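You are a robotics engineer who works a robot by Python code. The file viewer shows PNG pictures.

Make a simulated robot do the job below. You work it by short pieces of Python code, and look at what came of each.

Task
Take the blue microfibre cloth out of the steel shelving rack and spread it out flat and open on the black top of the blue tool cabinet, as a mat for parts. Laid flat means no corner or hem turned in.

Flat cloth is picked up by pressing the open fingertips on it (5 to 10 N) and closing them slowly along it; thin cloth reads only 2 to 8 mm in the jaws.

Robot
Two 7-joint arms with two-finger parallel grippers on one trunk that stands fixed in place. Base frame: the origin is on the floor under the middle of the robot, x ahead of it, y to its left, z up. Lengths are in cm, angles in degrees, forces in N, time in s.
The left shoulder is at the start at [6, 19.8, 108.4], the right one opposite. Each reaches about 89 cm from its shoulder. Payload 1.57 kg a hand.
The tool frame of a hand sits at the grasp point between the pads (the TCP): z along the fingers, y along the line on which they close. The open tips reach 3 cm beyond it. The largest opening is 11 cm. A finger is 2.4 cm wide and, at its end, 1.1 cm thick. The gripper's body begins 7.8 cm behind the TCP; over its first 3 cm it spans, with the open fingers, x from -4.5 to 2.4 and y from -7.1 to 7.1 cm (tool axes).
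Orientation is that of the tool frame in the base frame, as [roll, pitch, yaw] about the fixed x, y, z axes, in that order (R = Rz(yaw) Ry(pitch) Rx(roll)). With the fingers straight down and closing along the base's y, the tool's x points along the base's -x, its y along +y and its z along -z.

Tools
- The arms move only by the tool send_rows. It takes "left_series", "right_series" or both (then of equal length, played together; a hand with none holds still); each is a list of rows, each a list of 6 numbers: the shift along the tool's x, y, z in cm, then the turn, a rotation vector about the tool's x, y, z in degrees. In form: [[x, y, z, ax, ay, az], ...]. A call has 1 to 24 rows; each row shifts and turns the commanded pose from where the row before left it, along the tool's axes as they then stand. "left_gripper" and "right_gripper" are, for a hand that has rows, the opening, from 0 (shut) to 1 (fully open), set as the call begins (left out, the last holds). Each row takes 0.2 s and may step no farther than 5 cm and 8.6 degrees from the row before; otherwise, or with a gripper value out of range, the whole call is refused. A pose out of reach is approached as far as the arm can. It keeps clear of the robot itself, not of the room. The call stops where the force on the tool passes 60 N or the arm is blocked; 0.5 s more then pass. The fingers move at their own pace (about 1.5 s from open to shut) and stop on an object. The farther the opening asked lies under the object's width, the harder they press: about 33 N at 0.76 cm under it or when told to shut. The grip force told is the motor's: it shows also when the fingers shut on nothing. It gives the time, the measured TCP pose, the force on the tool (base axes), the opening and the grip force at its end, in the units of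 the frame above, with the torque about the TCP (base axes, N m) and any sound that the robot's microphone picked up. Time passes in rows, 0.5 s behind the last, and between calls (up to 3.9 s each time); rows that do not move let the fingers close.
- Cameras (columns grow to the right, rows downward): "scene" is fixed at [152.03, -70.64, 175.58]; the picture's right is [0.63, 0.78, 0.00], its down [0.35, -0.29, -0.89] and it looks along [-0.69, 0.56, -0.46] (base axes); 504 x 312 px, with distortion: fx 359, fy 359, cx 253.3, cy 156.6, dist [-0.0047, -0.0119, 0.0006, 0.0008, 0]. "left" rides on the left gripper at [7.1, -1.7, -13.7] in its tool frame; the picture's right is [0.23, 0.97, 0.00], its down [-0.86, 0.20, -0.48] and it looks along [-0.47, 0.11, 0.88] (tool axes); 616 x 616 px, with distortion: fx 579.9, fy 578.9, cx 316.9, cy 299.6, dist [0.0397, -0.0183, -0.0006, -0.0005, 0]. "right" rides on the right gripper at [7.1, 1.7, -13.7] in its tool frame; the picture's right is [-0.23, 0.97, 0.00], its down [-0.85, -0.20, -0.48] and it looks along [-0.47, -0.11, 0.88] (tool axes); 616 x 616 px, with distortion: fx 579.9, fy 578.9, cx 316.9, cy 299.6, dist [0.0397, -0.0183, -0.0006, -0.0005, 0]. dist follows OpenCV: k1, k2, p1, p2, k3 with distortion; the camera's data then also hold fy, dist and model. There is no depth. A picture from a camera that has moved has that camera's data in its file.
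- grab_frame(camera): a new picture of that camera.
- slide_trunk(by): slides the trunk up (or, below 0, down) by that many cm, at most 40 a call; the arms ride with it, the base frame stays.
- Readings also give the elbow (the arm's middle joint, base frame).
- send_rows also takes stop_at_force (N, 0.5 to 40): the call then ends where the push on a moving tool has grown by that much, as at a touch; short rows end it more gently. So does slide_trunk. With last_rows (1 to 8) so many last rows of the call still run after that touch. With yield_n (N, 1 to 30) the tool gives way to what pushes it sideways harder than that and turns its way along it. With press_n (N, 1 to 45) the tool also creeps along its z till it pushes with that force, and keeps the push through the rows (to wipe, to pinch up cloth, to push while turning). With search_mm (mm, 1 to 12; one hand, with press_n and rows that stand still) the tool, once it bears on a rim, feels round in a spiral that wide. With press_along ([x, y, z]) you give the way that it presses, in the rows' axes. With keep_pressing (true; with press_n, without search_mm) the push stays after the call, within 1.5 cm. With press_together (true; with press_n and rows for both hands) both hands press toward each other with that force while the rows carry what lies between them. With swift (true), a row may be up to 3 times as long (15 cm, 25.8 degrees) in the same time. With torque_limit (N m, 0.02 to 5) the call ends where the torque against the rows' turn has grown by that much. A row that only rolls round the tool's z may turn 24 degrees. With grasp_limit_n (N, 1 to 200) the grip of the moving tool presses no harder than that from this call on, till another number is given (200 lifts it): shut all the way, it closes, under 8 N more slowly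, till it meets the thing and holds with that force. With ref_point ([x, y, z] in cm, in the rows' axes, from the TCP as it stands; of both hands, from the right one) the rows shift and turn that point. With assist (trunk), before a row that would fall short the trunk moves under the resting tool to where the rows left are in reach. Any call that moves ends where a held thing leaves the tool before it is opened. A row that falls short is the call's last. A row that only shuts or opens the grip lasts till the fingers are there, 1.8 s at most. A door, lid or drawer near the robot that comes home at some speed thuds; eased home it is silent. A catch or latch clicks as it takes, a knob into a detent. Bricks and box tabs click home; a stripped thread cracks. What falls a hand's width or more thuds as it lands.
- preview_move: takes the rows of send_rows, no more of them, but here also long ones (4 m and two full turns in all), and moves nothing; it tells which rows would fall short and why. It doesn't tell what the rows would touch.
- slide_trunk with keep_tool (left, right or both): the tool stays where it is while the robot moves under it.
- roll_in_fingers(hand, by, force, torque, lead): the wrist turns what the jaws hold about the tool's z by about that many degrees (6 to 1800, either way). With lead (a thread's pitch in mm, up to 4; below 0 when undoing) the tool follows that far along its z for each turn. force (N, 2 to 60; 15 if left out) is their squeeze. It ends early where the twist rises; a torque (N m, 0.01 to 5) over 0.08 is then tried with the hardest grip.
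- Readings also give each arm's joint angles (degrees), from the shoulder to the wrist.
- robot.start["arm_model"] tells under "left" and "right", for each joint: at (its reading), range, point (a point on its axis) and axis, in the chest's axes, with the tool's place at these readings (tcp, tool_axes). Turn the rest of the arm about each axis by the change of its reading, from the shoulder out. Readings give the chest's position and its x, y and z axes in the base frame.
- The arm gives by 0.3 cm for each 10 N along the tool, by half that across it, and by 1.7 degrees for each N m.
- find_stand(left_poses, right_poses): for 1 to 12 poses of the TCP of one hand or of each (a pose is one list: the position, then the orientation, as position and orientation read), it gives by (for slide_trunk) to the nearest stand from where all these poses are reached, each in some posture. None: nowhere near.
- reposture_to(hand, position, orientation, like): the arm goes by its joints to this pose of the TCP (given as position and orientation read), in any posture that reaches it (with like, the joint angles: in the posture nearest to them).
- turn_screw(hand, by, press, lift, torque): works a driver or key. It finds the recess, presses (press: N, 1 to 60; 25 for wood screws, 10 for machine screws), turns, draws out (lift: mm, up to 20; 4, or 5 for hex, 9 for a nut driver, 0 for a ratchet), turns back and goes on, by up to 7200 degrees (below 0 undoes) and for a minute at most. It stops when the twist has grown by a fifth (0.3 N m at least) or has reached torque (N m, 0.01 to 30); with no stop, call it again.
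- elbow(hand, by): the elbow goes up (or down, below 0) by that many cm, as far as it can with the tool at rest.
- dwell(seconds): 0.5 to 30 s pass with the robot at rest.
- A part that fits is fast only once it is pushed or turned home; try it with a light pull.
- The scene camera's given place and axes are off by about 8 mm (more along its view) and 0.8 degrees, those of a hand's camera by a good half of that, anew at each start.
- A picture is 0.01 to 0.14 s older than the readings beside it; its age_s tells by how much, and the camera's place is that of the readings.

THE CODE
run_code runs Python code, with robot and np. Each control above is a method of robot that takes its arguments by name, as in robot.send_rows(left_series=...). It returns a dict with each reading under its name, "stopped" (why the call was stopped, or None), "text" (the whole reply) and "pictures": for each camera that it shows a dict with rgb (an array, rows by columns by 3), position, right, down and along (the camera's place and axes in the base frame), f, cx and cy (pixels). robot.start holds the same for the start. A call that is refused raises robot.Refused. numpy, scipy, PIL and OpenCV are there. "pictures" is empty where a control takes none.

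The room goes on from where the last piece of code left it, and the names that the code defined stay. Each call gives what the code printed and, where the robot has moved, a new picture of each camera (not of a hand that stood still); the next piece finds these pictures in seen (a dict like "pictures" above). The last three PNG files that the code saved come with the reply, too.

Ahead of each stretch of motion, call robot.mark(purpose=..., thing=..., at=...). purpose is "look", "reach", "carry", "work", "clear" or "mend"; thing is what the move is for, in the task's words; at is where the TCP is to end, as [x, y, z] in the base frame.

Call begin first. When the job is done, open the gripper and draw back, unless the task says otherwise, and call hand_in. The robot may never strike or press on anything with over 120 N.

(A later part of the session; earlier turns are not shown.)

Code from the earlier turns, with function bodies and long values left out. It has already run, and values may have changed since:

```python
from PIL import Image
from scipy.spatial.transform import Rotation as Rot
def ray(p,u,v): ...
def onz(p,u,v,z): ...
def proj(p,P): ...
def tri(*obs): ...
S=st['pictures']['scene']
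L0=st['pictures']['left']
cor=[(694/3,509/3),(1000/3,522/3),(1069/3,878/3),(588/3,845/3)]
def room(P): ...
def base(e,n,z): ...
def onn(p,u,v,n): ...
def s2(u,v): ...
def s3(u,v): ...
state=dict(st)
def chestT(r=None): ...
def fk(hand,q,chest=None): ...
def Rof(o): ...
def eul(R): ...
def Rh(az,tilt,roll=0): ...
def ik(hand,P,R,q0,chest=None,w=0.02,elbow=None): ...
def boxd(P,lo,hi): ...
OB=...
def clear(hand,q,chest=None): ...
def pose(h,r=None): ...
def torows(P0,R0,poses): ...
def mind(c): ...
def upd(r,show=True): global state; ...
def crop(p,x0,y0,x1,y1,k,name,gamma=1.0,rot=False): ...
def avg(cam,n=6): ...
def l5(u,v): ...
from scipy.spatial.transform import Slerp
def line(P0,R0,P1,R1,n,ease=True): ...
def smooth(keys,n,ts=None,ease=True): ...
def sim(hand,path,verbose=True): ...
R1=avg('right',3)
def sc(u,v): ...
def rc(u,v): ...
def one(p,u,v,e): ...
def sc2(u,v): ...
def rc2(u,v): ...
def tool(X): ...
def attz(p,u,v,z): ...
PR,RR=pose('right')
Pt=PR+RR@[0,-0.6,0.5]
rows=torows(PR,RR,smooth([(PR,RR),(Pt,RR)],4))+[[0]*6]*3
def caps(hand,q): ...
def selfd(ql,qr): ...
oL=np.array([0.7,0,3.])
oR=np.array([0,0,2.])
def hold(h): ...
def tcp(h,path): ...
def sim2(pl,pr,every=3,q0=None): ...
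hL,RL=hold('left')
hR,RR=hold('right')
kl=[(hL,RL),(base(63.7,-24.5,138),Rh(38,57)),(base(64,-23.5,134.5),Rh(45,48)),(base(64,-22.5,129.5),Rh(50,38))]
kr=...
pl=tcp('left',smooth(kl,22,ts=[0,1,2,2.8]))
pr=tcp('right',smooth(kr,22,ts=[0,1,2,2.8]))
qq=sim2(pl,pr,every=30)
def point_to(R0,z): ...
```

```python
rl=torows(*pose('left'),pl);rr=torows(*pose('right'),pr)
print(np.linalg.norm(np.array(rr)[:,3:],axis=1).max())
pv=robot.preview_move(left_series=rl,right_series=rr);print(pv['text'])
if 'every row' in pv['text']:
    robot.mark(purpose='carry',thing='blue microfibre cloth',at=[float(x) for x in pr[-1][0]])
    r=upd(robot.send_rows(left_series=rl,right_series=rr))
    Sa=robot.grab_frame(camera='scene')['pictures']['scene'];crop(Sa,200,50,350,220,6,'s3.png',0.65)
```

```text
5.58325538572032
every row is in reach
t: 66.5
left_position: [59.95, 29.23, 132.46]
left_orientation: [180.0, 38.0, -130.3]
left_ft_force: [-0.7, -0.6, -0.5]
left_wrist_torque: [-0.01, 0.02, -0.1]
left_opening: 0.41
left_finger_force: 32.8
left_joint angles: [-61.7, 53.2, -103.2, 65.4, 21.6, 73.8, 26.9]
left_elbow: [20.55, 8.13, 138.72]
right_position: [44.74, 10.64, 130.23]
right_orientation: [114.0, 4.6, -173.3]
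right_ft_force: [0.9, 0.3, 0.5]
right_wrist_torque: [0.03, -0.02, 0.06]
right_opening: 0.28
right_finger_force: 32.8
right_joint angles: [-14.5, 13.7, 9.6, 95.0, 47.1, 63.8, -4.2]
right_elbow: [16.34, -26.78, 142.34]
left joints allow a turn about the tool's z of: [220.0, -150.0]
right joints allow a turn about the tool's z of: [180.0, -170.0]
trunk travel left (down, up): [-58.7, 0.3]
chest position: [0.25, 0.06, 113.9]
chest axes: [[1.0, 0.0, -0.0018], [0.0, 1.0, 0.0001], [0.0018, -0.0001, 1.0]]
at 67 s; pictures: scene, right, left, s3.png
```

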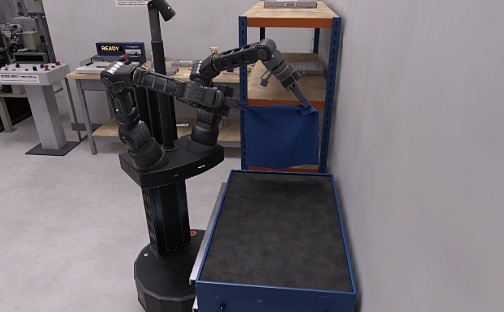

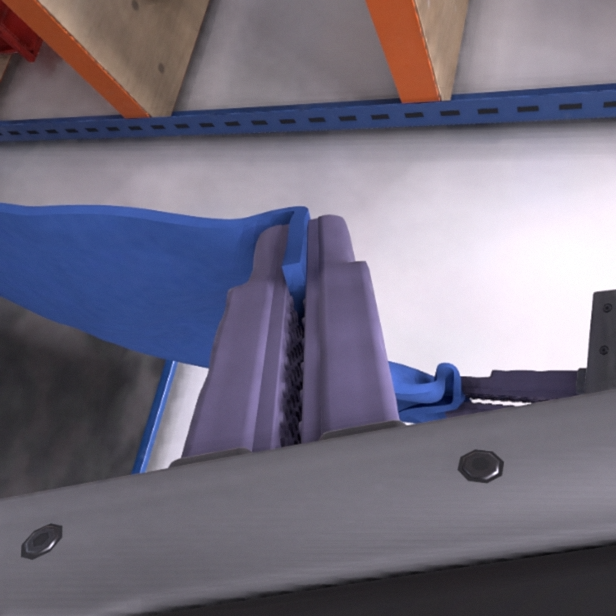

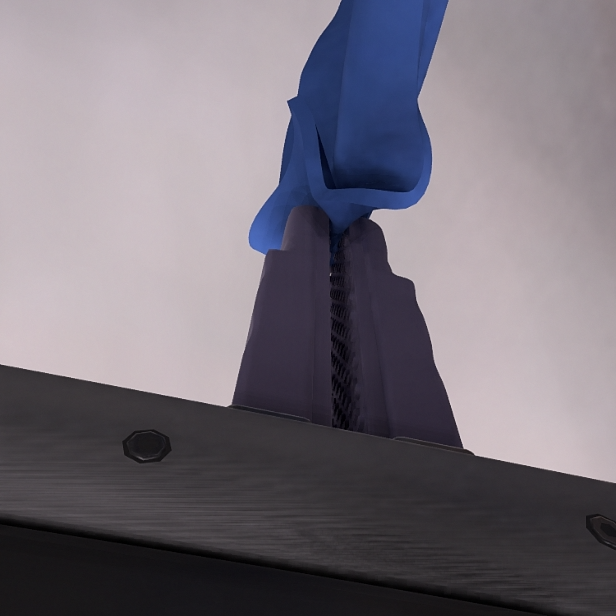

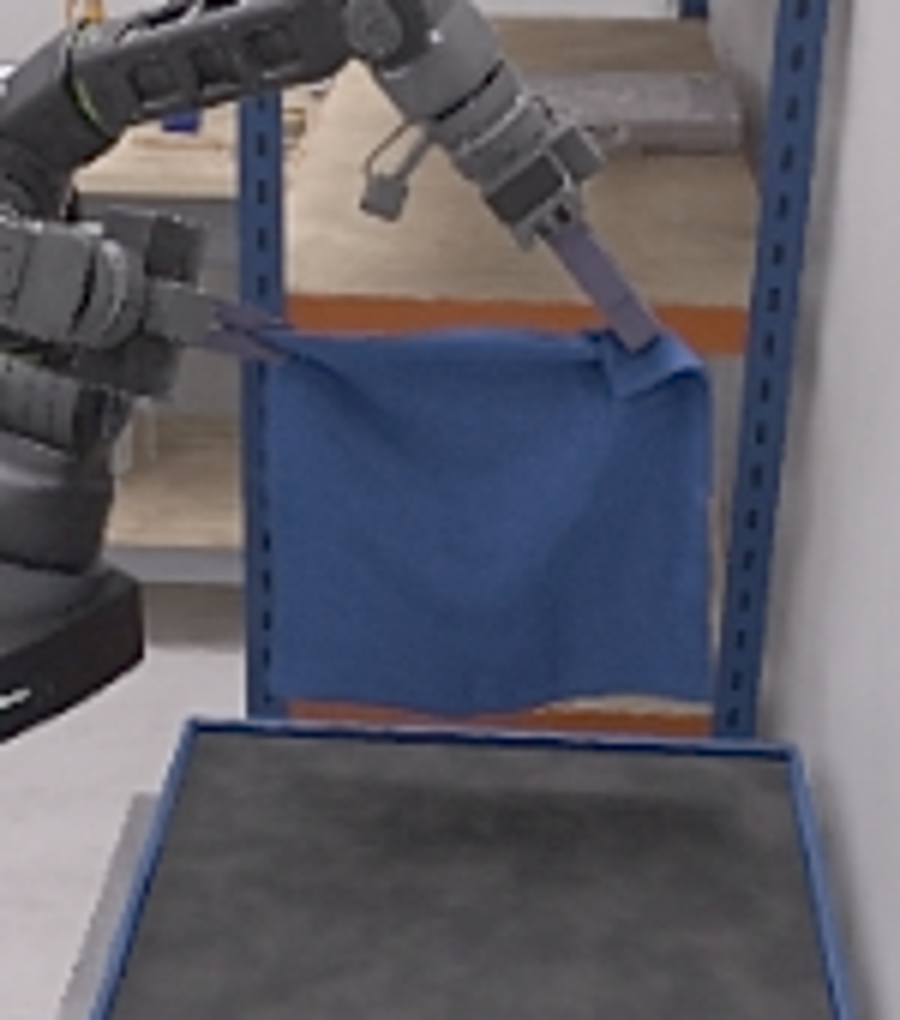

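```python
for uv in ((275,700),(450,715),(600,697),(712,700)):print(room(onn(Sa,200+uv[0]/6-.5,50+uv[1]/6-.5-2.6,-21.5)))
hL,RL=hold('left');hR,RR=hold('right');print(room(hL),room(hR))
RLe=point_to(Rh(90,40),[.53,.28,-.80])
mid=Slerp([0,1],Rot.from_matrix([Rh(52,36),RLe]))(.55).as_matrix()
kl2=[(hL,RL),(base(64,-24.5,123.5),Rh(52,36)),(base(64,-36.5,110.5),mid),(base(64,-49,98.3),RLe)]
kr2=[(hR,RR),(base(40,-26,124.5),Rh(95,62,88)),(base(40,-38.5,111.3),Rh(93,52,90)),(base(40,-51.5,98.8),Rh(90,44,90))]
ts=[0,1,3.6,6.2]
pl2=tcp('left',smooth(kl2,24,ts=ts));pr2=tcp('right',smooth(kr2,24,ts=ts))
sim2(pl2,pr2,every=6)
rl=torows(*pose('left'),pl2);rr=torows(*pose('right'),pr2)
pv=robot.preview_move(left_series=rl,right_series=rr);print(pv['text'])
if 'every row' in pv['text']:
    robot.mark(purpose='carry',thing='blue microfibre cloth',at=[float(x) for x in pl2[-1][0]])
    r=upd(robot.send_rows(left_series=rl,right_series=rr))
    Sa=robot.grab_frame(camera='scene')['pictures']['scene'];crop(Sa,190,130,370,300,6,'s3.png',0.65)
```

```text
[ 39.74 -21.5  101.47]
[ 52.44 -21.5  100.83]
[ 63.1 -21.5 102.8]
[ 71.   -21.5  102.92]
[ 64.   -22.62 129.67] [ 39.98 -23.35 129.42]
5 d 24.1 [-60.  59. -99.  71.  25.  69.  32.] 0.0 [-13.  18.   7.  95.  43.  64.  -5.] 0.0 (6.4, 'fore', 'body') 9.4 24.5
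11 d 24.1 [-55.  67. -91.  71.  36.  60.  48.] 0.0 [ -7.  28.   2.  88.  36.  66. -10.] 0.0 (7.9, 'cam', 'body') 9.3 16.4
17 d 24.1 [-48.  78. -85.  63.  44.  53.  64.] 0.0 [ -2.  42.  -3.  75.  32.  68. -14.] 0.0 (7.7, 'cam', 'body') 9.2 8.4
23 d 24.1 [-41.  86. -84.  49.  47.  51.  78.] 0.0 [  1.  53.  -5.  61.  30.  71. -15.] 0.0 (7.5, 'cam', 'body') 6.4 3.4
every row is in reach
t: 76.2
left_position: [78.23, 11.76, 100.98]
left_orientation: [-150.1, 22.7, -95.7]
left_ft_force: [-1.0, 0.0, 0.4]
left_wrist_torque: [0.07, 0.06, -0.04]
left_opening: 0.41
left_finger_force: 33.3
left_joint angles: [-41.4, 85.6, -83.6, 50.2, 46.7, 51.3, 77.3]
left_elbow: [31.52, 3.78, 121.88]
right_position: [64.94, -8.48, 100.41]
right_orientation: [135.8, 0.0, -179.7]
right_ft_force: [0.1, 0.7, -0.8]
right_wrist_torque: [0.08, 0.01, 0.04]
right_opening: 0.28
right_finger_force: 32.9
right_joint angles: [0.7, 52.9, -5.6, 60.5, 30.1, 71.5, -15.4]
right_elbow: [32.67, -25.91, 128.11]
left joints allow a turn about the tool's z of: [280.0, -100.0]
right joints allow a turn about the tool's z of: [190.0, -180.0]
trunk travel left (down, up): [-58.7, 0.3]
chest position: [0.32, -0.01, 113.91]
chest axes: [[1.0, 0.0, -0.0028], [0.0, 1.0, 0.0007], [0.0028, -0.0007, 1.0]]
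at 76 s; pictures: scene, right, left, s3.png
```

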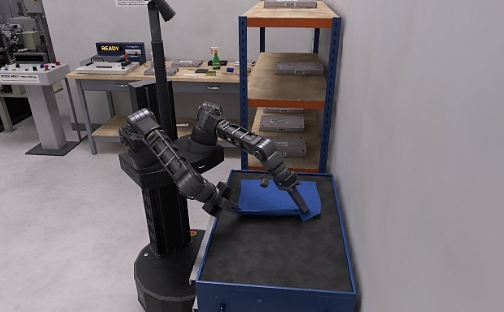

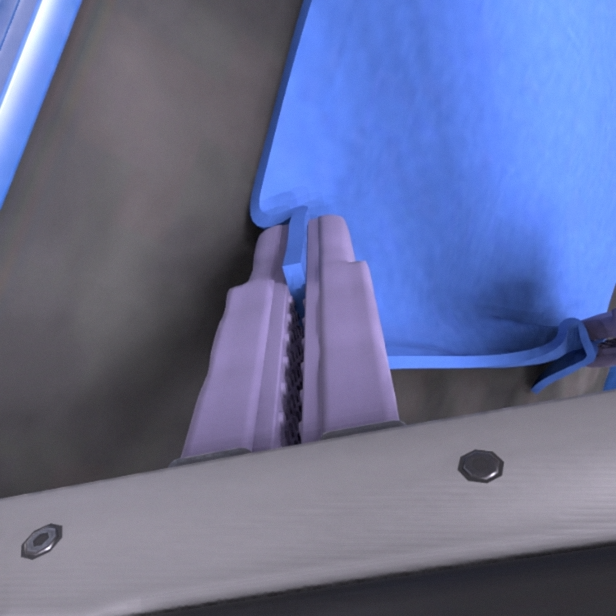

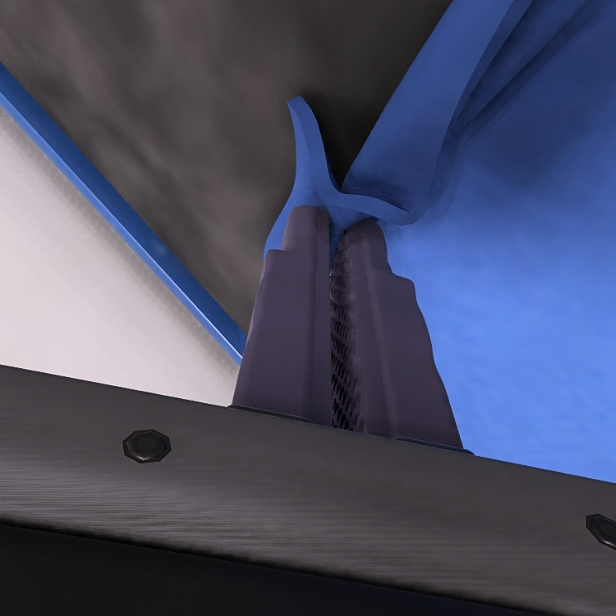

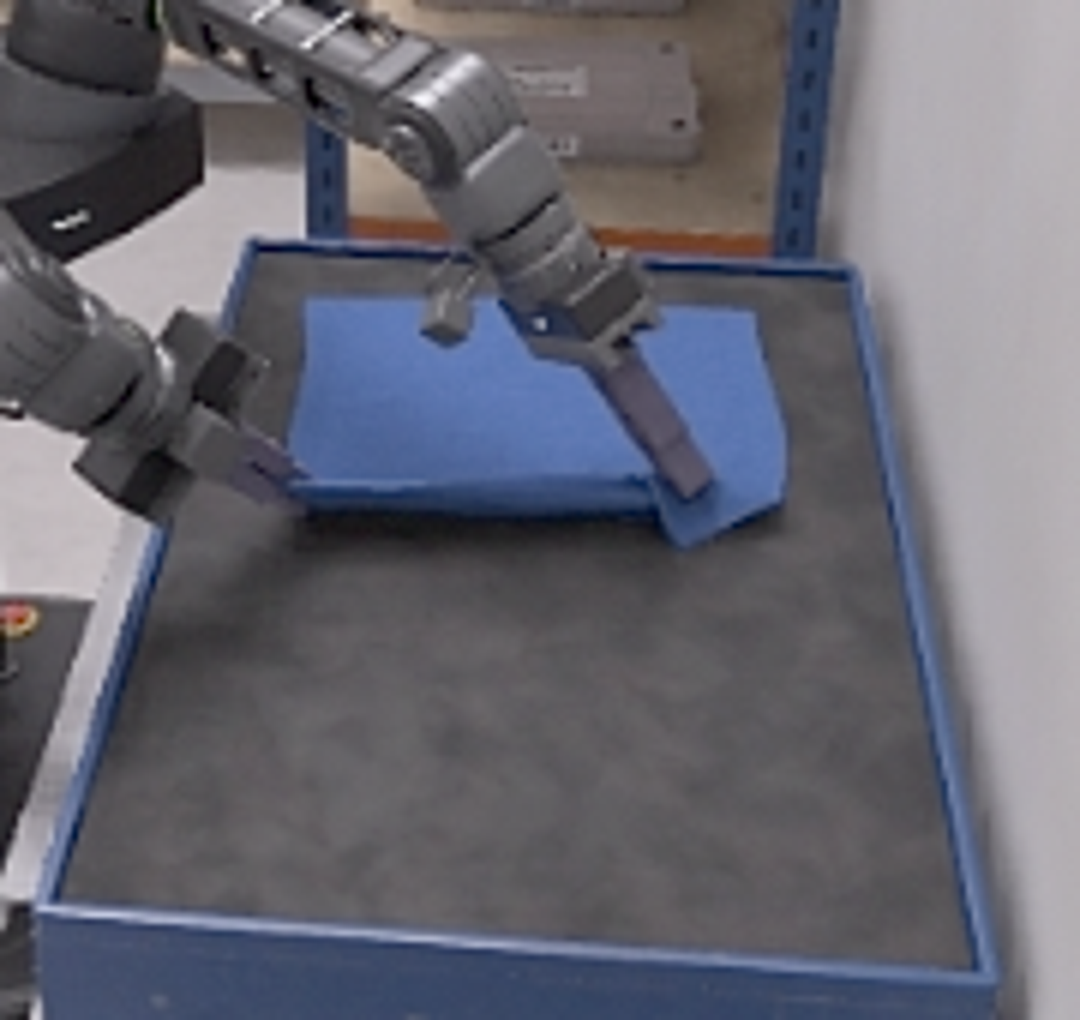

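```python
La=seen['left'];Ra=seen['right']
def sa(u,v):return 190+u/6-.5,130+v/6-.5-2.6
for z in (95.5,96):
    print(z,[room(onz(Sa,*sa(*uv),z))[:2] for uv in ((305,298),(755,312),(788,440),(783,500),(685,549),(480,518),(310,515),(255,252),(848,280),(975,968),(62,903))])
    print('  R',[room(onz(Ra,u+7,v-5,z))[:2] for u,v in ((302,0),(252,210),(262,226),(82,0),(0,207))])
hL,RL=hold('left');hR,RR=hold('right');print(room(hL),room(hR))
X,e=tri((La,293-11,98-5),(Ra,533+7,390-5));print('NR tip',room(X),e)
crop(Ra,200,130,616,420,3,'r.png',1.0)
```

```text
95.5 [array([ 37.59, -22.69]), array([ 70.36, -21.85]), array([ 71.43, -38.26]), array([ 70.57, -45.05]), array([ 64.23, -50.69]), array([ 51.64, -48.61]), array([ 41.06, -49.21]), array([ 32.97, -16.13]), array([ 77.58, -16.55]), array([ 76.71, -82.36]), array([ 32.62, -82.1 ])]
  R [array([ 39.2 , -43.31]), array([ 40.1 , -50.31]), array([ 40.73, -50.65]), array([ 33.02, -47.53]), array([ 32.89, -53.13])]
96 [array([ 37.7 , -23.53]), array([ 70.27, -22.7 ]), array([ 71.32, -39.01]), array([ 70.48, -45.76]), array([ 64.17, -51.36]), array([ 51.66, -49.29]), array([ 41.15, -49.9 ]), array([ 33.11, -17.02]), array([ 77.44, -17.44]), array([ 76.57, -82.84]), array([ 32.76, -82.57])]
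  R [array([ 38.85, -43.63]), array([ 39.73, -50.4 ]), array([ 40.34, -50.73]), array([ 32.87, -47.72]), array([ 32.75, -53.14])]
[ 64.1  -48.94  98.31] [ 40.1  -51.56  98.98]
NR tip [ 62.82 -52.6   96.95] [0.052573286205543086, 0.05257328620554009]
at 76 s; pictures: r.png
```

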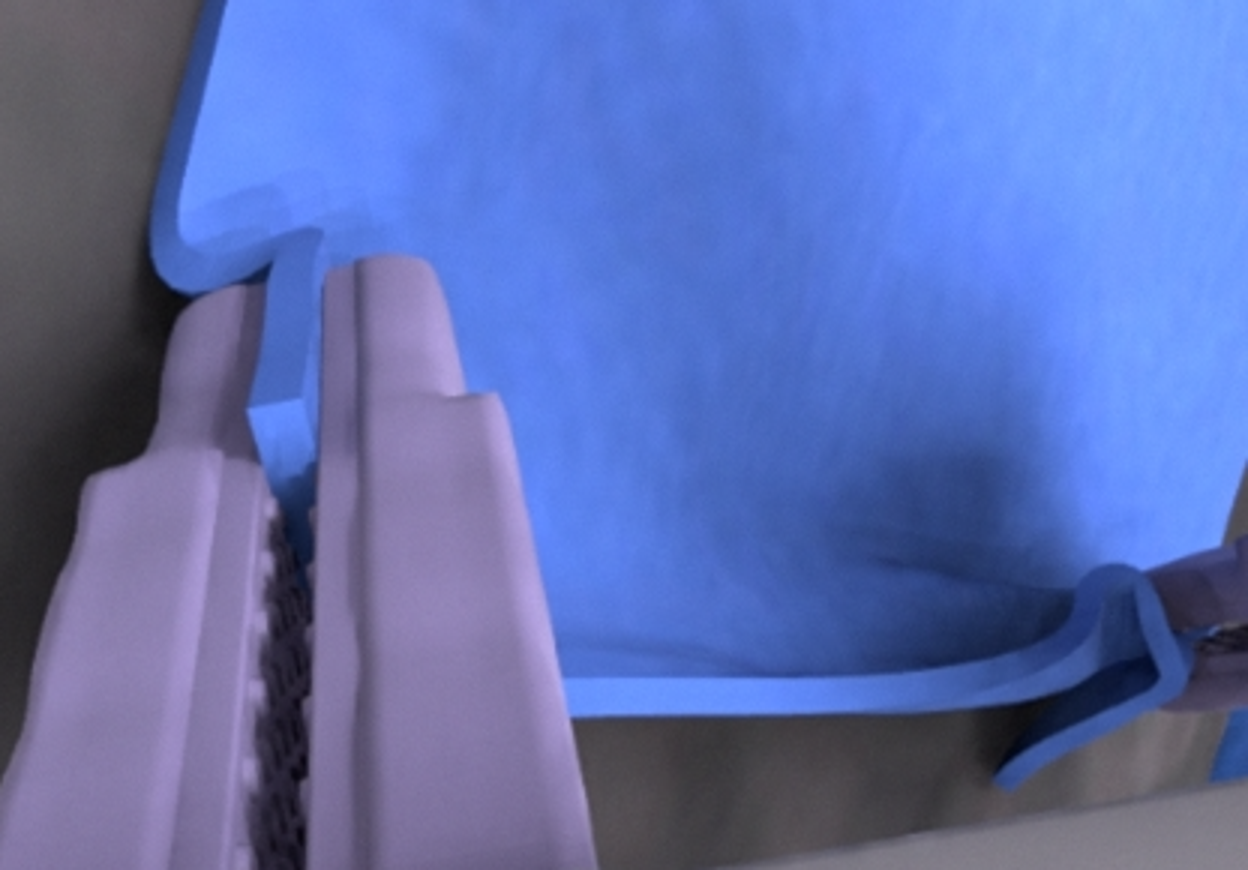

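```python
RL2=point_to(Rh(112,40),[.56,.25,-.79])
kl2=[(hL,RL),(base(64.3,-51.2,97.6),RL2)]
kr2=[(hR,RR),(base(39.6,-55.8,97.9),Rh(90,45,90))]
pl2=tcp('left',smooth(kl2,9));pr2=tcp('right',smooth(kr2,9))
sim2(pl2,pr2,every=4)
rl=torows(*pose('left'),pl2);rr=torows(*pose('right'),pr2)
pv=robot.preview_move(left_series=rl,right_series=rr);print(pv['text'])
if 'every row' in pv['text']:
    robot.mark(purpose='carry',thing='blue microfibre cloth',at=[float(x) for x in pr2[-1][0]])
    r=upd(robot.send_rows(left_series=rl,right_series=rr,stop_at_force=6))
    Sa=robot.grab_frame(camera='scene')['pictures']['scene'];crop(Sa,210,160,350,250,8,'s3.png',0.65)
```

```text
3 d 24.5 [-40.  87. -84.  48.  48.  51.  86.] 0.0 [  3.  56.  -6.  54.  30.  74. -16.] 0.0 (8.7, 'cam', 'body') 5.7 3.0
7 d 25.1 [-39.  88. -85.  46.  50.  51.  97.] 0.0 [  5.  61.  -6.  46.  30.  78. -15.] 0.0 (10.1, 'cam', 'body') 4.7 2.4
8 d 25.1 [-39.  88. -85.  45.  51.  51.  98.] 0.0 [  5.  62.  -6.  45.  30.  79. -15.] 0.0 (10.3, 'cam', 'body') 4.6 2.3
every row is in reach
t: 78.7
left_position: [79.63, 10.37, 100.06]
left_orientation: [-143.3, 9.4, -79.0]
left_ft_force: [-1.4, -3.1, 1.5]
left_wrist_torque: [-0.01, 0.09, -0.13]
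left_opening: 0.41
left_finger_force: 33.2
left_joint angles: [-39.4, 87.5, -84.4, 46.5, 50.4, 49.8, 97.8]
left_elbow: [32.35, 4.53, 120.69]
right_position: [67.72, -11.73, 99.33]
right_orientation: [135.4, 0.2, -180.0]
right_ft_force: [1.8, 2.8, -0.7]
right_wrist_torque: [0.08, -0.01, 0.11]
right_opening: 0.28
right_finger_force: 33.1
right_joint angles: [4.5, 60.9, -5.7, 45.7, 30.0, 78.5, -15.0]
right_elbow: [34.55, -26.22, 124.29]
left joints allow a turn about the tool's z of: [290.0, -70.0]
right joints allow a turn about the tool's z of: [190.0, -170.0]
trunk travel left (down, up): [-58.7, 0.3]
chest position: [0.33, -0.01, 113.9]
chest axes: [[1.0, 0.0, -0.0029], [0.0, 1.0, 0.0007], [0.0029, -0.0007, 1.0]]
at 79 s; pictures: scene, right, left, s3.png
```

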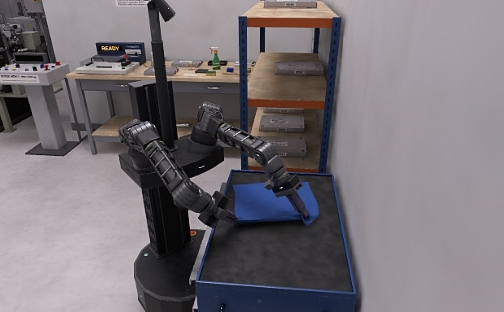

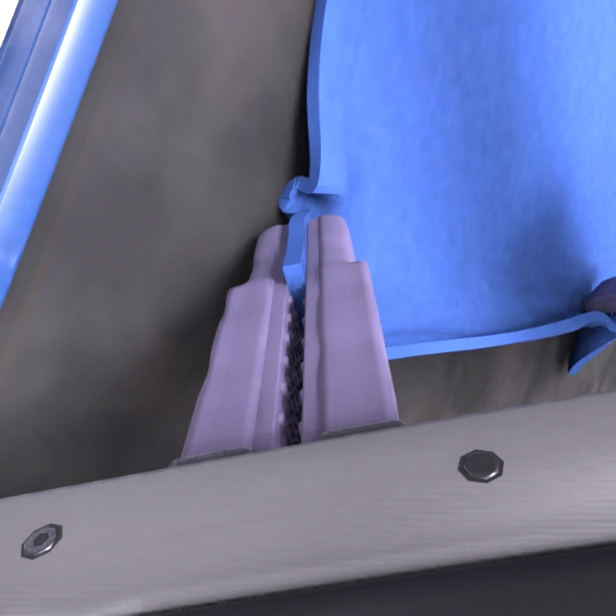

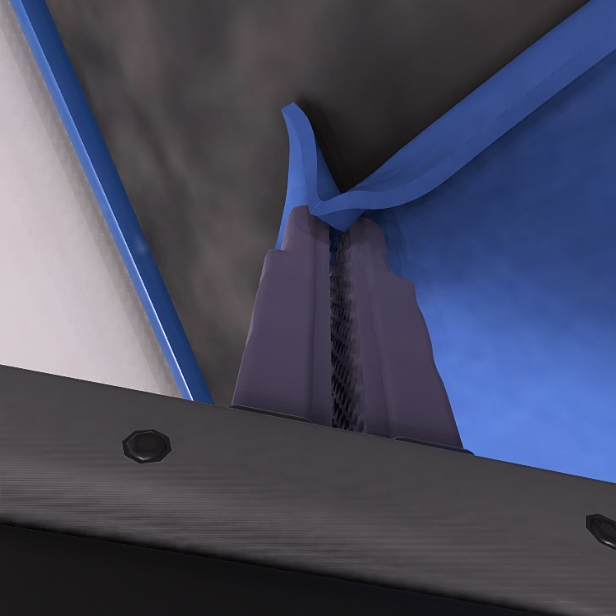

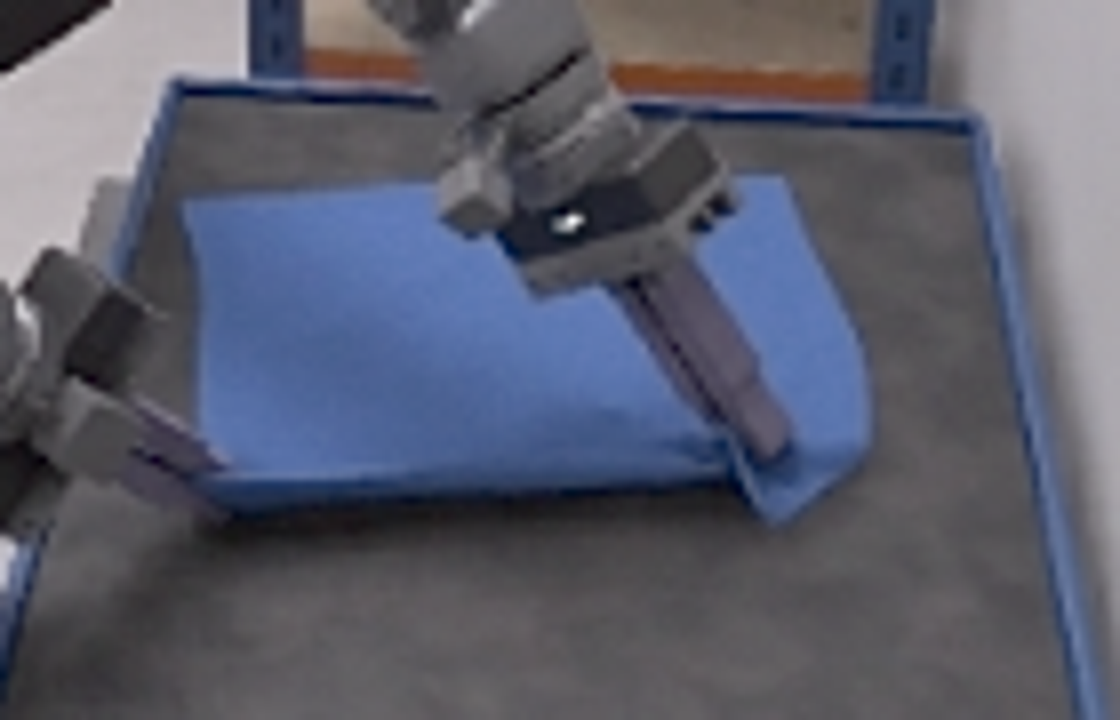

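```python
PL,RL=pose('left');PR,RR=pose('right')
print(room(RL[:,1]),room(RL[:,2]))
P1=PL-1.8*RL[:,1]+[0,0,.3];P2=P1-3*RL[:,2]+[0,0,3]
pl2=smooth([(PL,RL),(P1,RL),(P2,RL)],10,ts=[0,1.2,2]);pl2=[(PL,RL)]+pl2
pr2=smooth([(PR,RR),(PR+base(.6,.1,0),RR)],2);pr2+= [pr2[-1]]*(len(pl2)-2)
rl=torows(PL,RL,pl2);rr=torows(PR,RR,pr2)
pv=robot.preview_move(left_series=rl,right_series=rr);print(pv['text'])
if 'every row' in pv['text']:
    robot.mark(purpose='clear',thing='blue microfibre cloth',at=[float(x) for x in P2])
    r=upd(robot.send_rows(left_series=rl,right_series=rr,left_gripper=0.45),False)
    print(r['left_position'],r['left_opening'],r['left_ft_force'],r['right_ft_force'],r['right_opening'],r['stopped'])
    Sa=robot.grab_frame(camera='scene')['pictures']['scene'];crop(Sa,210,160,350,250,8,'s3.png',0.65)
```

```text
[-0.6   0.54 -0.59] [ 0.57 -0.23 -0.79]
every row is in reach
[79.57, 9.79, 106.78] 4.97 [0.9, -0.5, 0.0] [0.1, -0.7, 1.0] 0.28 None
at 82 s; pictures: scene, right, left, s3.png
```

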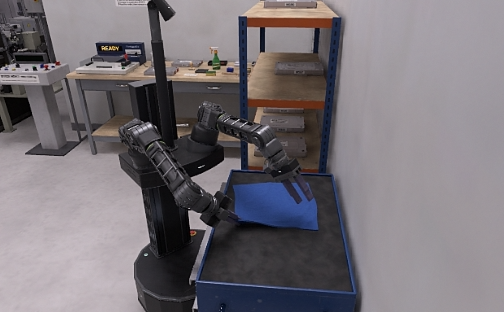

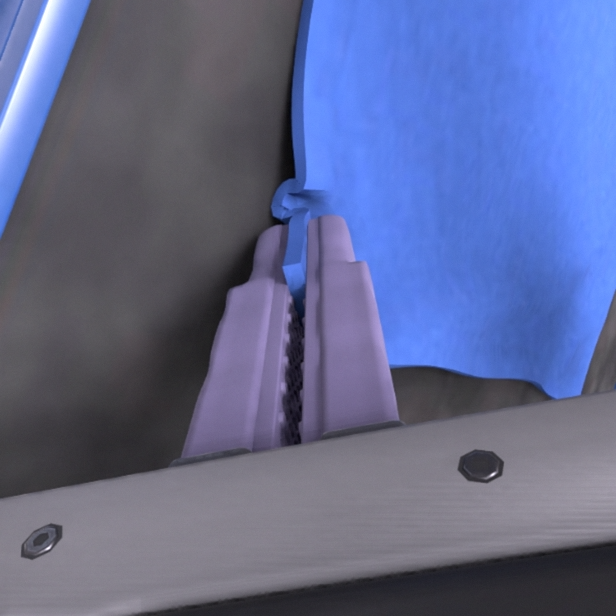

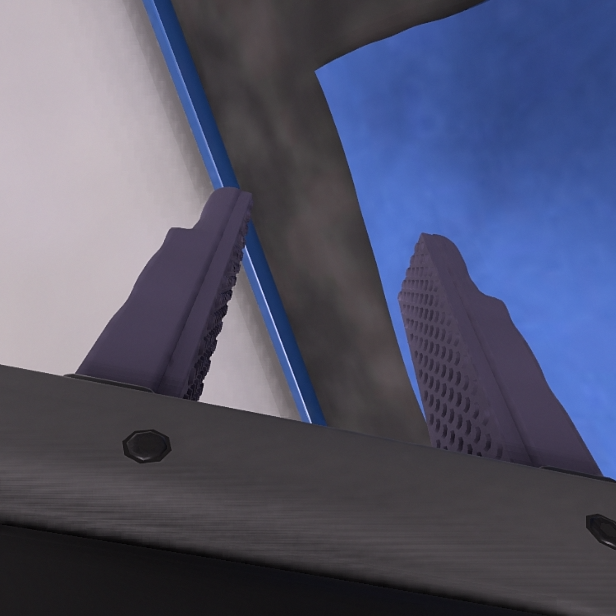

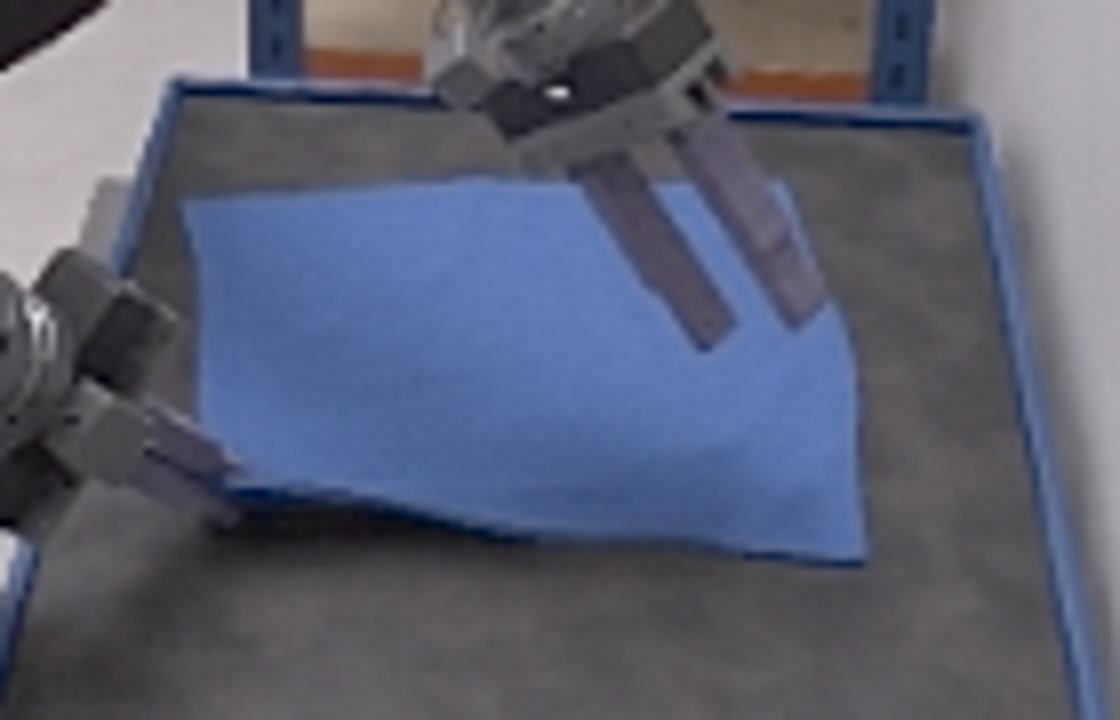

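```python
PR,RR=pose('right')
P1=PR+1.0*RR[:,1];P2=P1+base(-3.2,-3,0.2);P3=P2+base(-3,-1.5,4)
pr2=smooth([(PR,RR),(P1,RR),(P2,Rh(84,46,90)),(P3,Rh(76,47,90))],13,ts=[0,1,2.6,3.8]);pr2=[(PR,RR)]+pr2
sim('right',pr2)
rr=torows(PR,RR,pr2)
pv=robot.preview_move(right_series=rr);print(pv['text'])
if 'every row' in pv['text']:
    robot.mark(purpose='clear',thing='blue microfibre cloth',at=[float(x) for x in P3])
    r=upd(robot.send_rows(right_series=rr,right_gripper=0.22),False)
    print(r['right_position'],r['right_opening'],r['right_ft_force'],r['stopped'])
    Sa=robot.grab_frame(camera='scene')['pictures']['scene'];crop(Sa,210,160,350,250,8,'s3.png',0.65)
```

```text
2 [ 40. -56. 100.] [  4.  62.  -6.  44.  30.  79. -14.] 0.0 [ 35. -26. 124.] body ('cab', 2.6)
5 [ 39. -56. 100.] [  4.  62.  -6.  45.  30.  78. -14.] 0.0 [ 35. -26. 124.] body ('cab', 3.0)
8 [ 37. -59. 100.] [  7.  58.  -6.  49.  32.  76. -15.] 0.0 [ 34. -28. 125.] body ('cab', 3.4)
11 [ 35. -60. 102.] [  9.  50.  -6.  58.  34.  72. -14.] 0.0 [ 32. -30. 128.] body ('cab', 6.6)
13 [ 34. -61. 104.] [  9.  47.  -7.  62.  34.  71. -12.] 0.0 [ 31. -30. 130.] body ('cab', 8.8)
every row is in reach
[66.99, -18.21, 104.15] 2.41 [-0.5, 0.5, 0.0] None
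at 86 s; pictures: scene, right, s3.png
```

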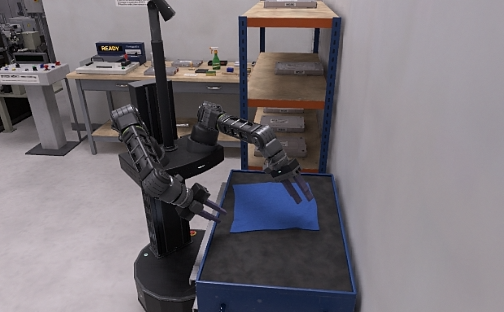

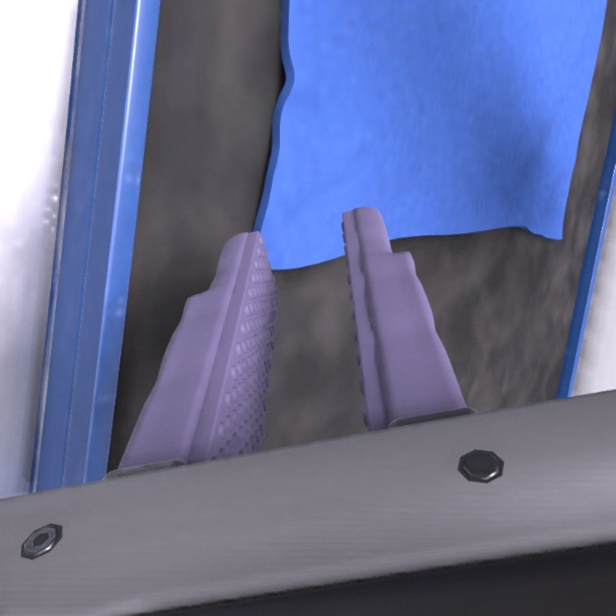

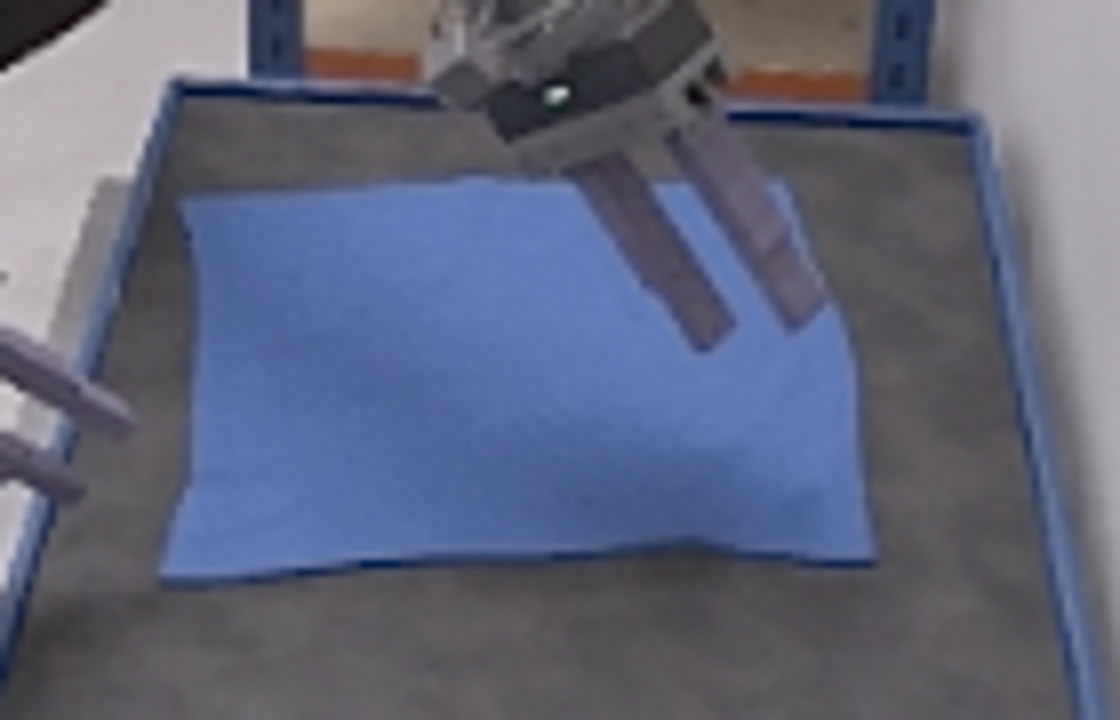

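```python
Sb=avg('scene',5);Rb=avg('right',2);Lb=avg('left',2)
crop(Sb,210,160,350,250,8,'s3.png',0.65)
crop(Rb,240,0,616,300,3,'r.png',1.2)
Image.fromarray((255*(Lb['rgb']/255.)**.75).astype(np.uint8)).save('l.png')
a=Sb['rgb'].astype(int)
def sb(u,v):return 210+u/8-.5,160+v/8-.5-2.6
c=np.array([room(onz(Sb,*sb(*uv),95.9)) for uv in ((180,203),(785,180),(877,560),(160,580))]);print(c,[round(np.linalg.norm(c[i]-c[i-1]),1) for i in range(4)],np.linalg.norm(c[0]-c[2]),np.linalg.norm(c[1]-c[3]))
```

```text
[[ 34.71 -28.45  95.9 ]
 [ 66.94 -23.25  95.9 ]
 [ 69.41 -55.69  95.9 ]
 [ 38.21 -59.79  95.9 ]] [np.float64(31.5), np.float64(32.7), np.float64(32.5), np.float64(31.5)] 44.120505230757225 46.482358556488435
at 86 s; pictures: s3.png, r.png, l.png
```

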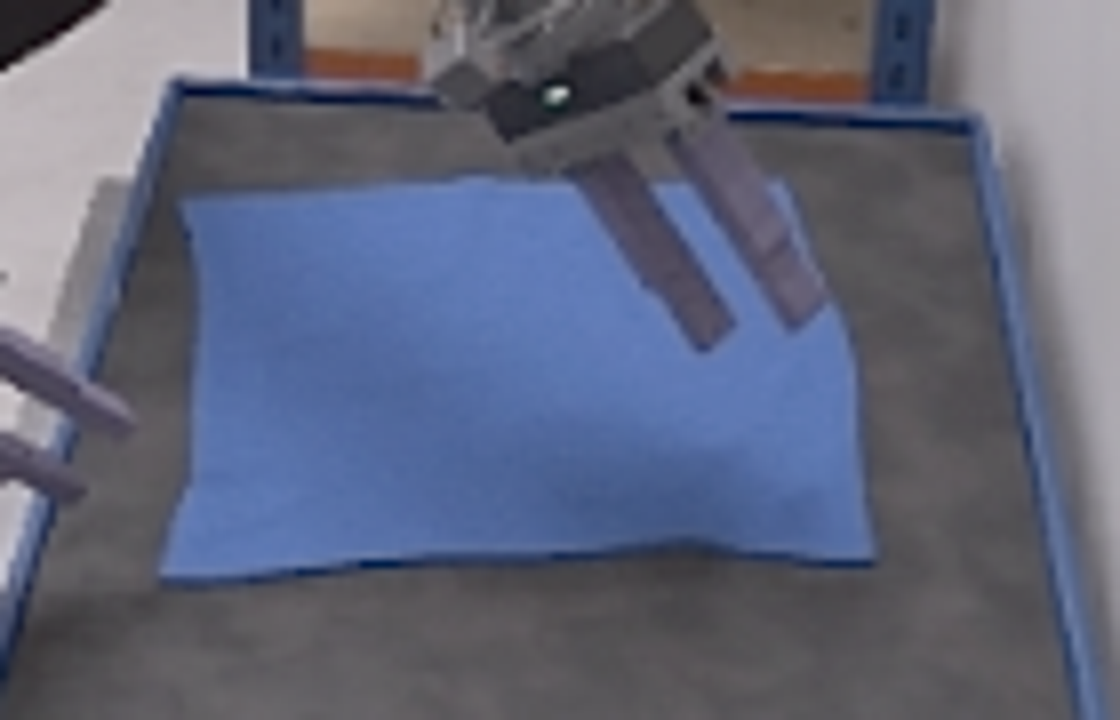

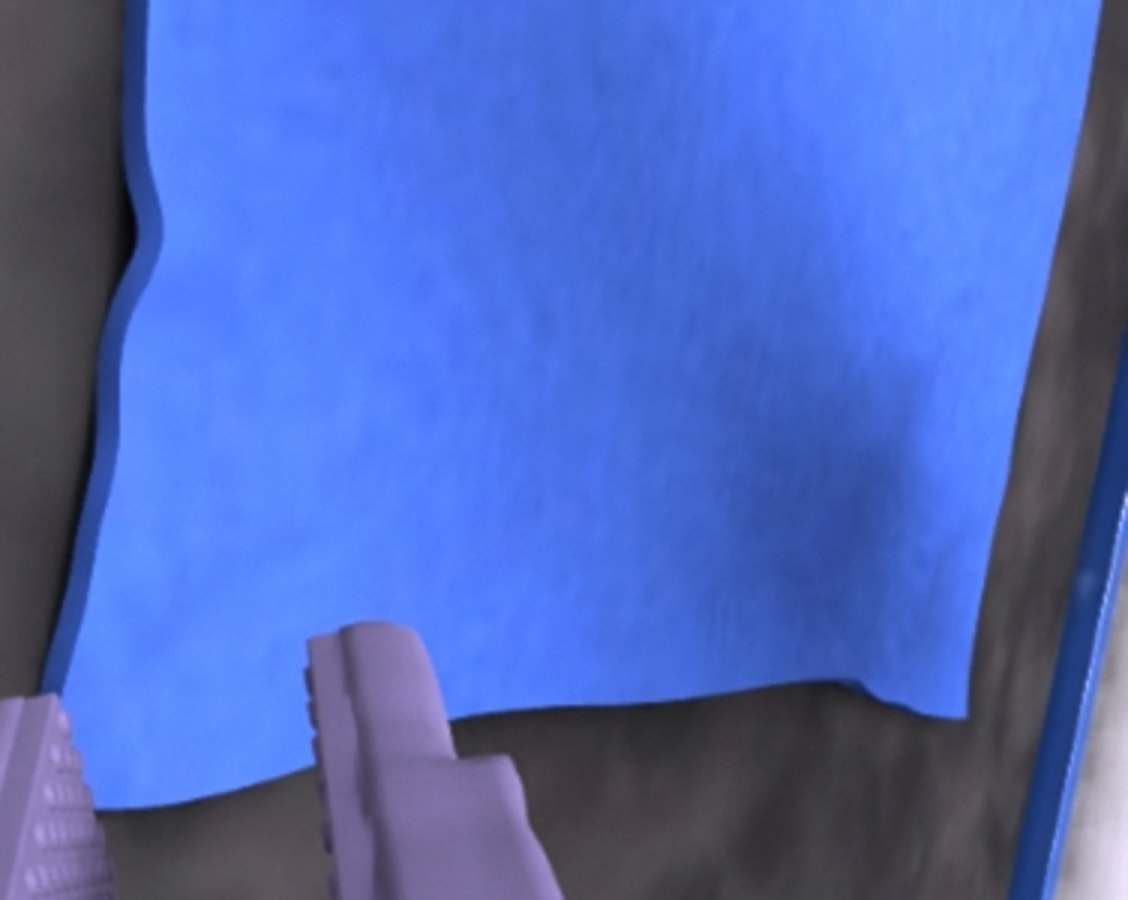

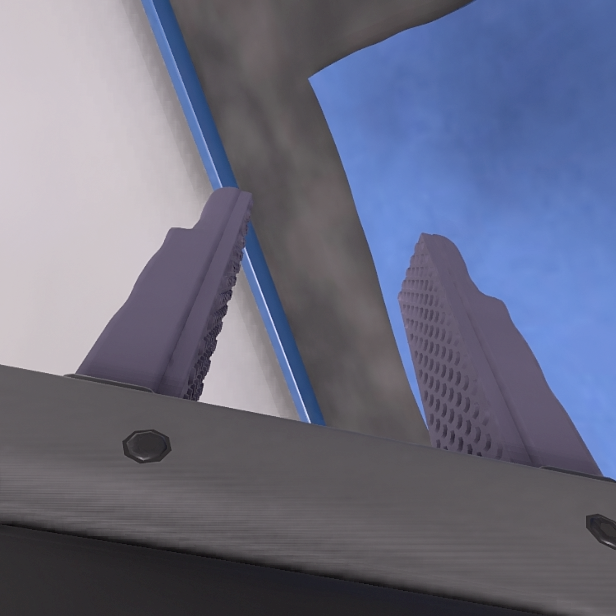

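```python
PL,RL=pose('left');PR,RR=pose('right')
PL1=np.array([63,16,120.]);PR1=np.array([54,-25,116.])
pl2=smooth([(PL,RL),(PL1,RL)],12);pr2=smooth([(PR,RR),(PR1,RR)],12)
sim2(pl2,pr2,every=4)
rl=torows(PL,RL,pl2);rr=torows(PR,RR,pr2)
pv=robot.preview_move(left_series=rl,right_series=rr);print(pv['text'])
if 'every row' in pv['text']:
    robot.mark(purpose='clear',thing='blue microfibre cloth',at=[float(x) for x in PL1])
    r=upd(robot.send_rows(left_series=rl,right_series=rr,left_gripper=1,right_gripper=1))
    Sb=avg('scene',4);crop(Sb,210,160,350,250,8,'s3.png',0.65)
    Image.fromarray(np.hstack([S['rgb'][0:175,225:345],Sb['rgb'][0:175,225:345]])).resize((1200,875),Image.BICUBIC).save('cmp.png')
```

```text
3 d 33.0 [-52.  79. -90.  62.  52.  55.  89.] 0.0 [ 10.  37.  -6.  72.  33.  71. -14.] 0.0 (18.7, 'upper', 'upper') 9.4 13.9
7 d 37.7 [-65.  71. -95.  81.  50.  54.  80.] 0.0 [ 11.  24.  -7.  81.  32.  74. -14.] 0.0 (16.8, 'upper', 'upper') 9.5 21.5
11 d 41.1 [ -74.   67. -101.   89.   47.   55.   76.] 0.0 [ 12.  17.  -8.  85.  31.  78. -14.] 0.0 (16.7, 'upper', 'upper') 9.5 26.8
every row is in reach
t: 89.5
left_position: [62.92, 16.2, 119.93]
left_orientation: [-143.1, 9.6, -78.7]
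left_ft_force: [0.9, 0.7, -0.4]
left_wrist_torque: [0.0, -0.01, 0.04]
left_opening: 11.0
left_finger_force: 0.0
left_joint angles: [-73.9, 65.6, -100.5, 89.3, 45.1, 54.6, 76.7]
left_elbow: [17.11, 0.49, 135.27]
right_position: [53.95, -25.0, 115.99]
right_orientation: [132.7, 0.0, 165.8]
right_ft_force: [1.1, -1.2, -0.1]
right_wrist_torque: [0.02, 0.0, -0.03]
right_opening: 10.98
right_finger_force: 0.1
right_joint angles: [12.3, 16.4, -7.7, 85.4, 31.0, 78.5, -13.9]
right_elbow: [17.63, -32.62, 139.31]
left joints allow a turn about the tool's z of: [300.0, -110.0]
right joints allow a turn about the tool's z of: [190.0, -160.0]
trunk travel left (down, up): [-58.7, 0.3]
chest position: [0.2, -0.09, 113.71]
chest axes: [[1.0, 0.0, -0.0017], [0.0, 1.0, 0.001], [0.0017, -0.001, 1.0]]
at 90 s; pictures: scene, right, left, s3.png, cmp.png
```

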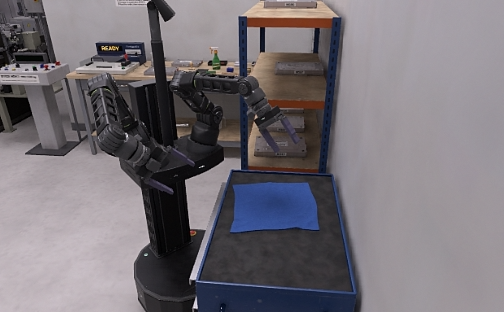

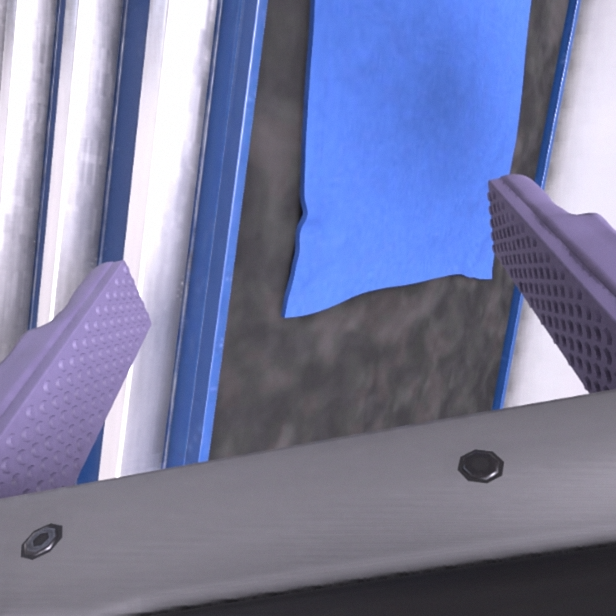

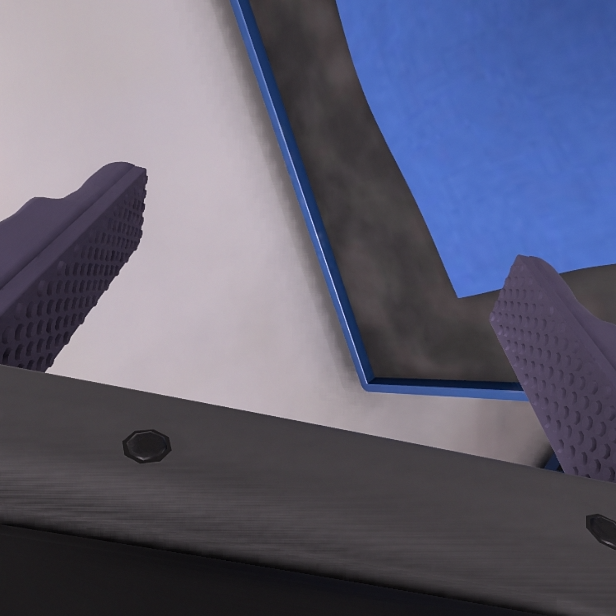

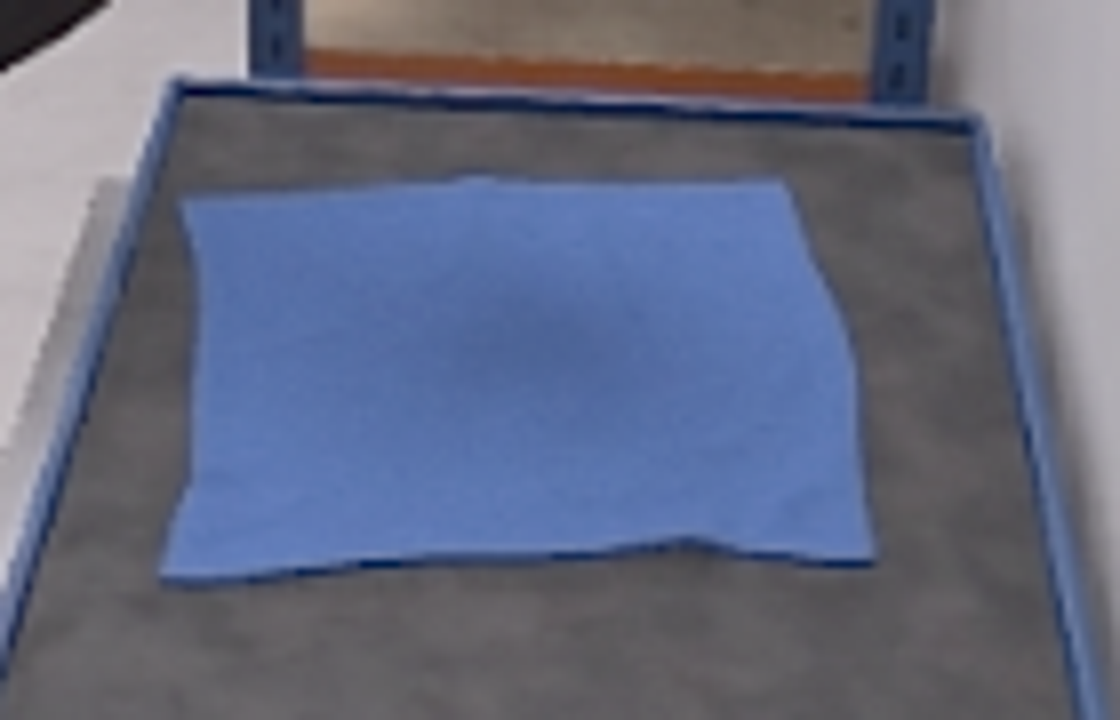

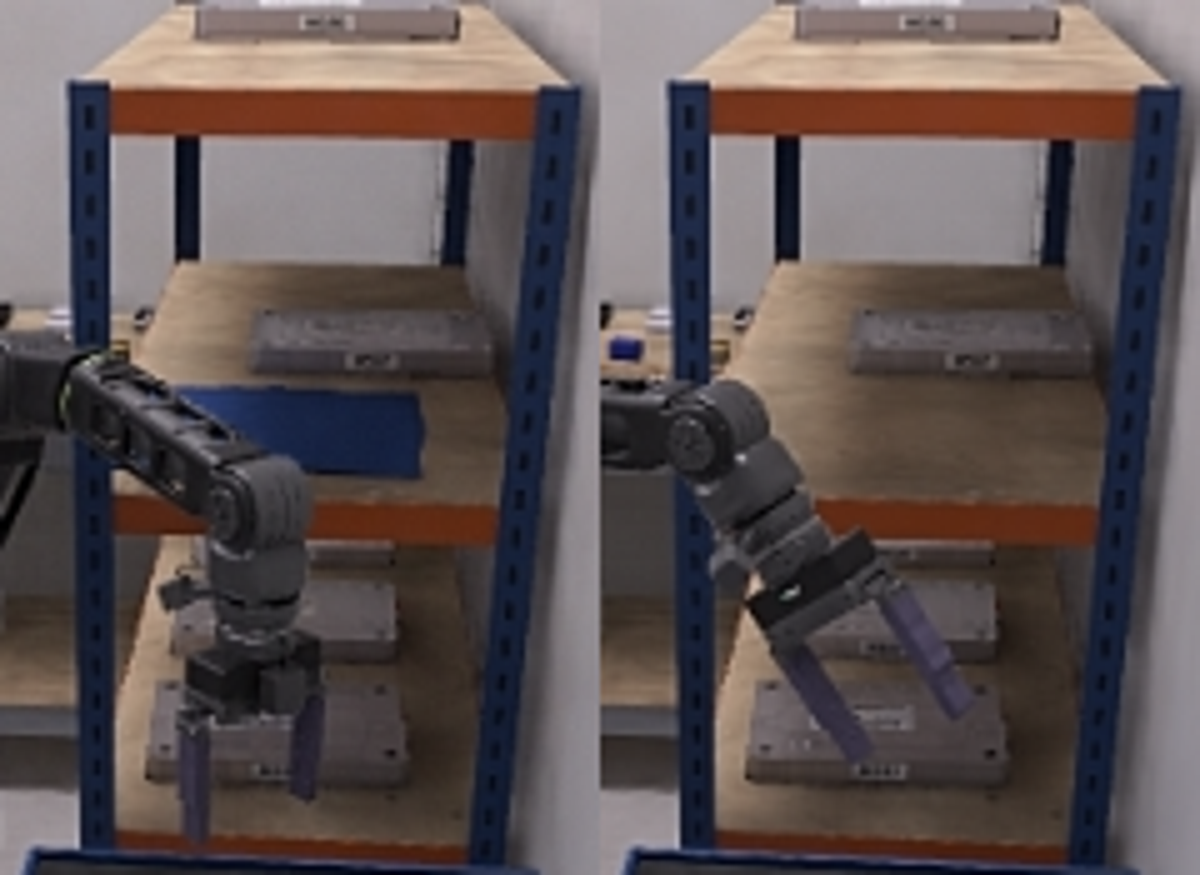

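Request:
hand_in()

```text
Handed in.
```

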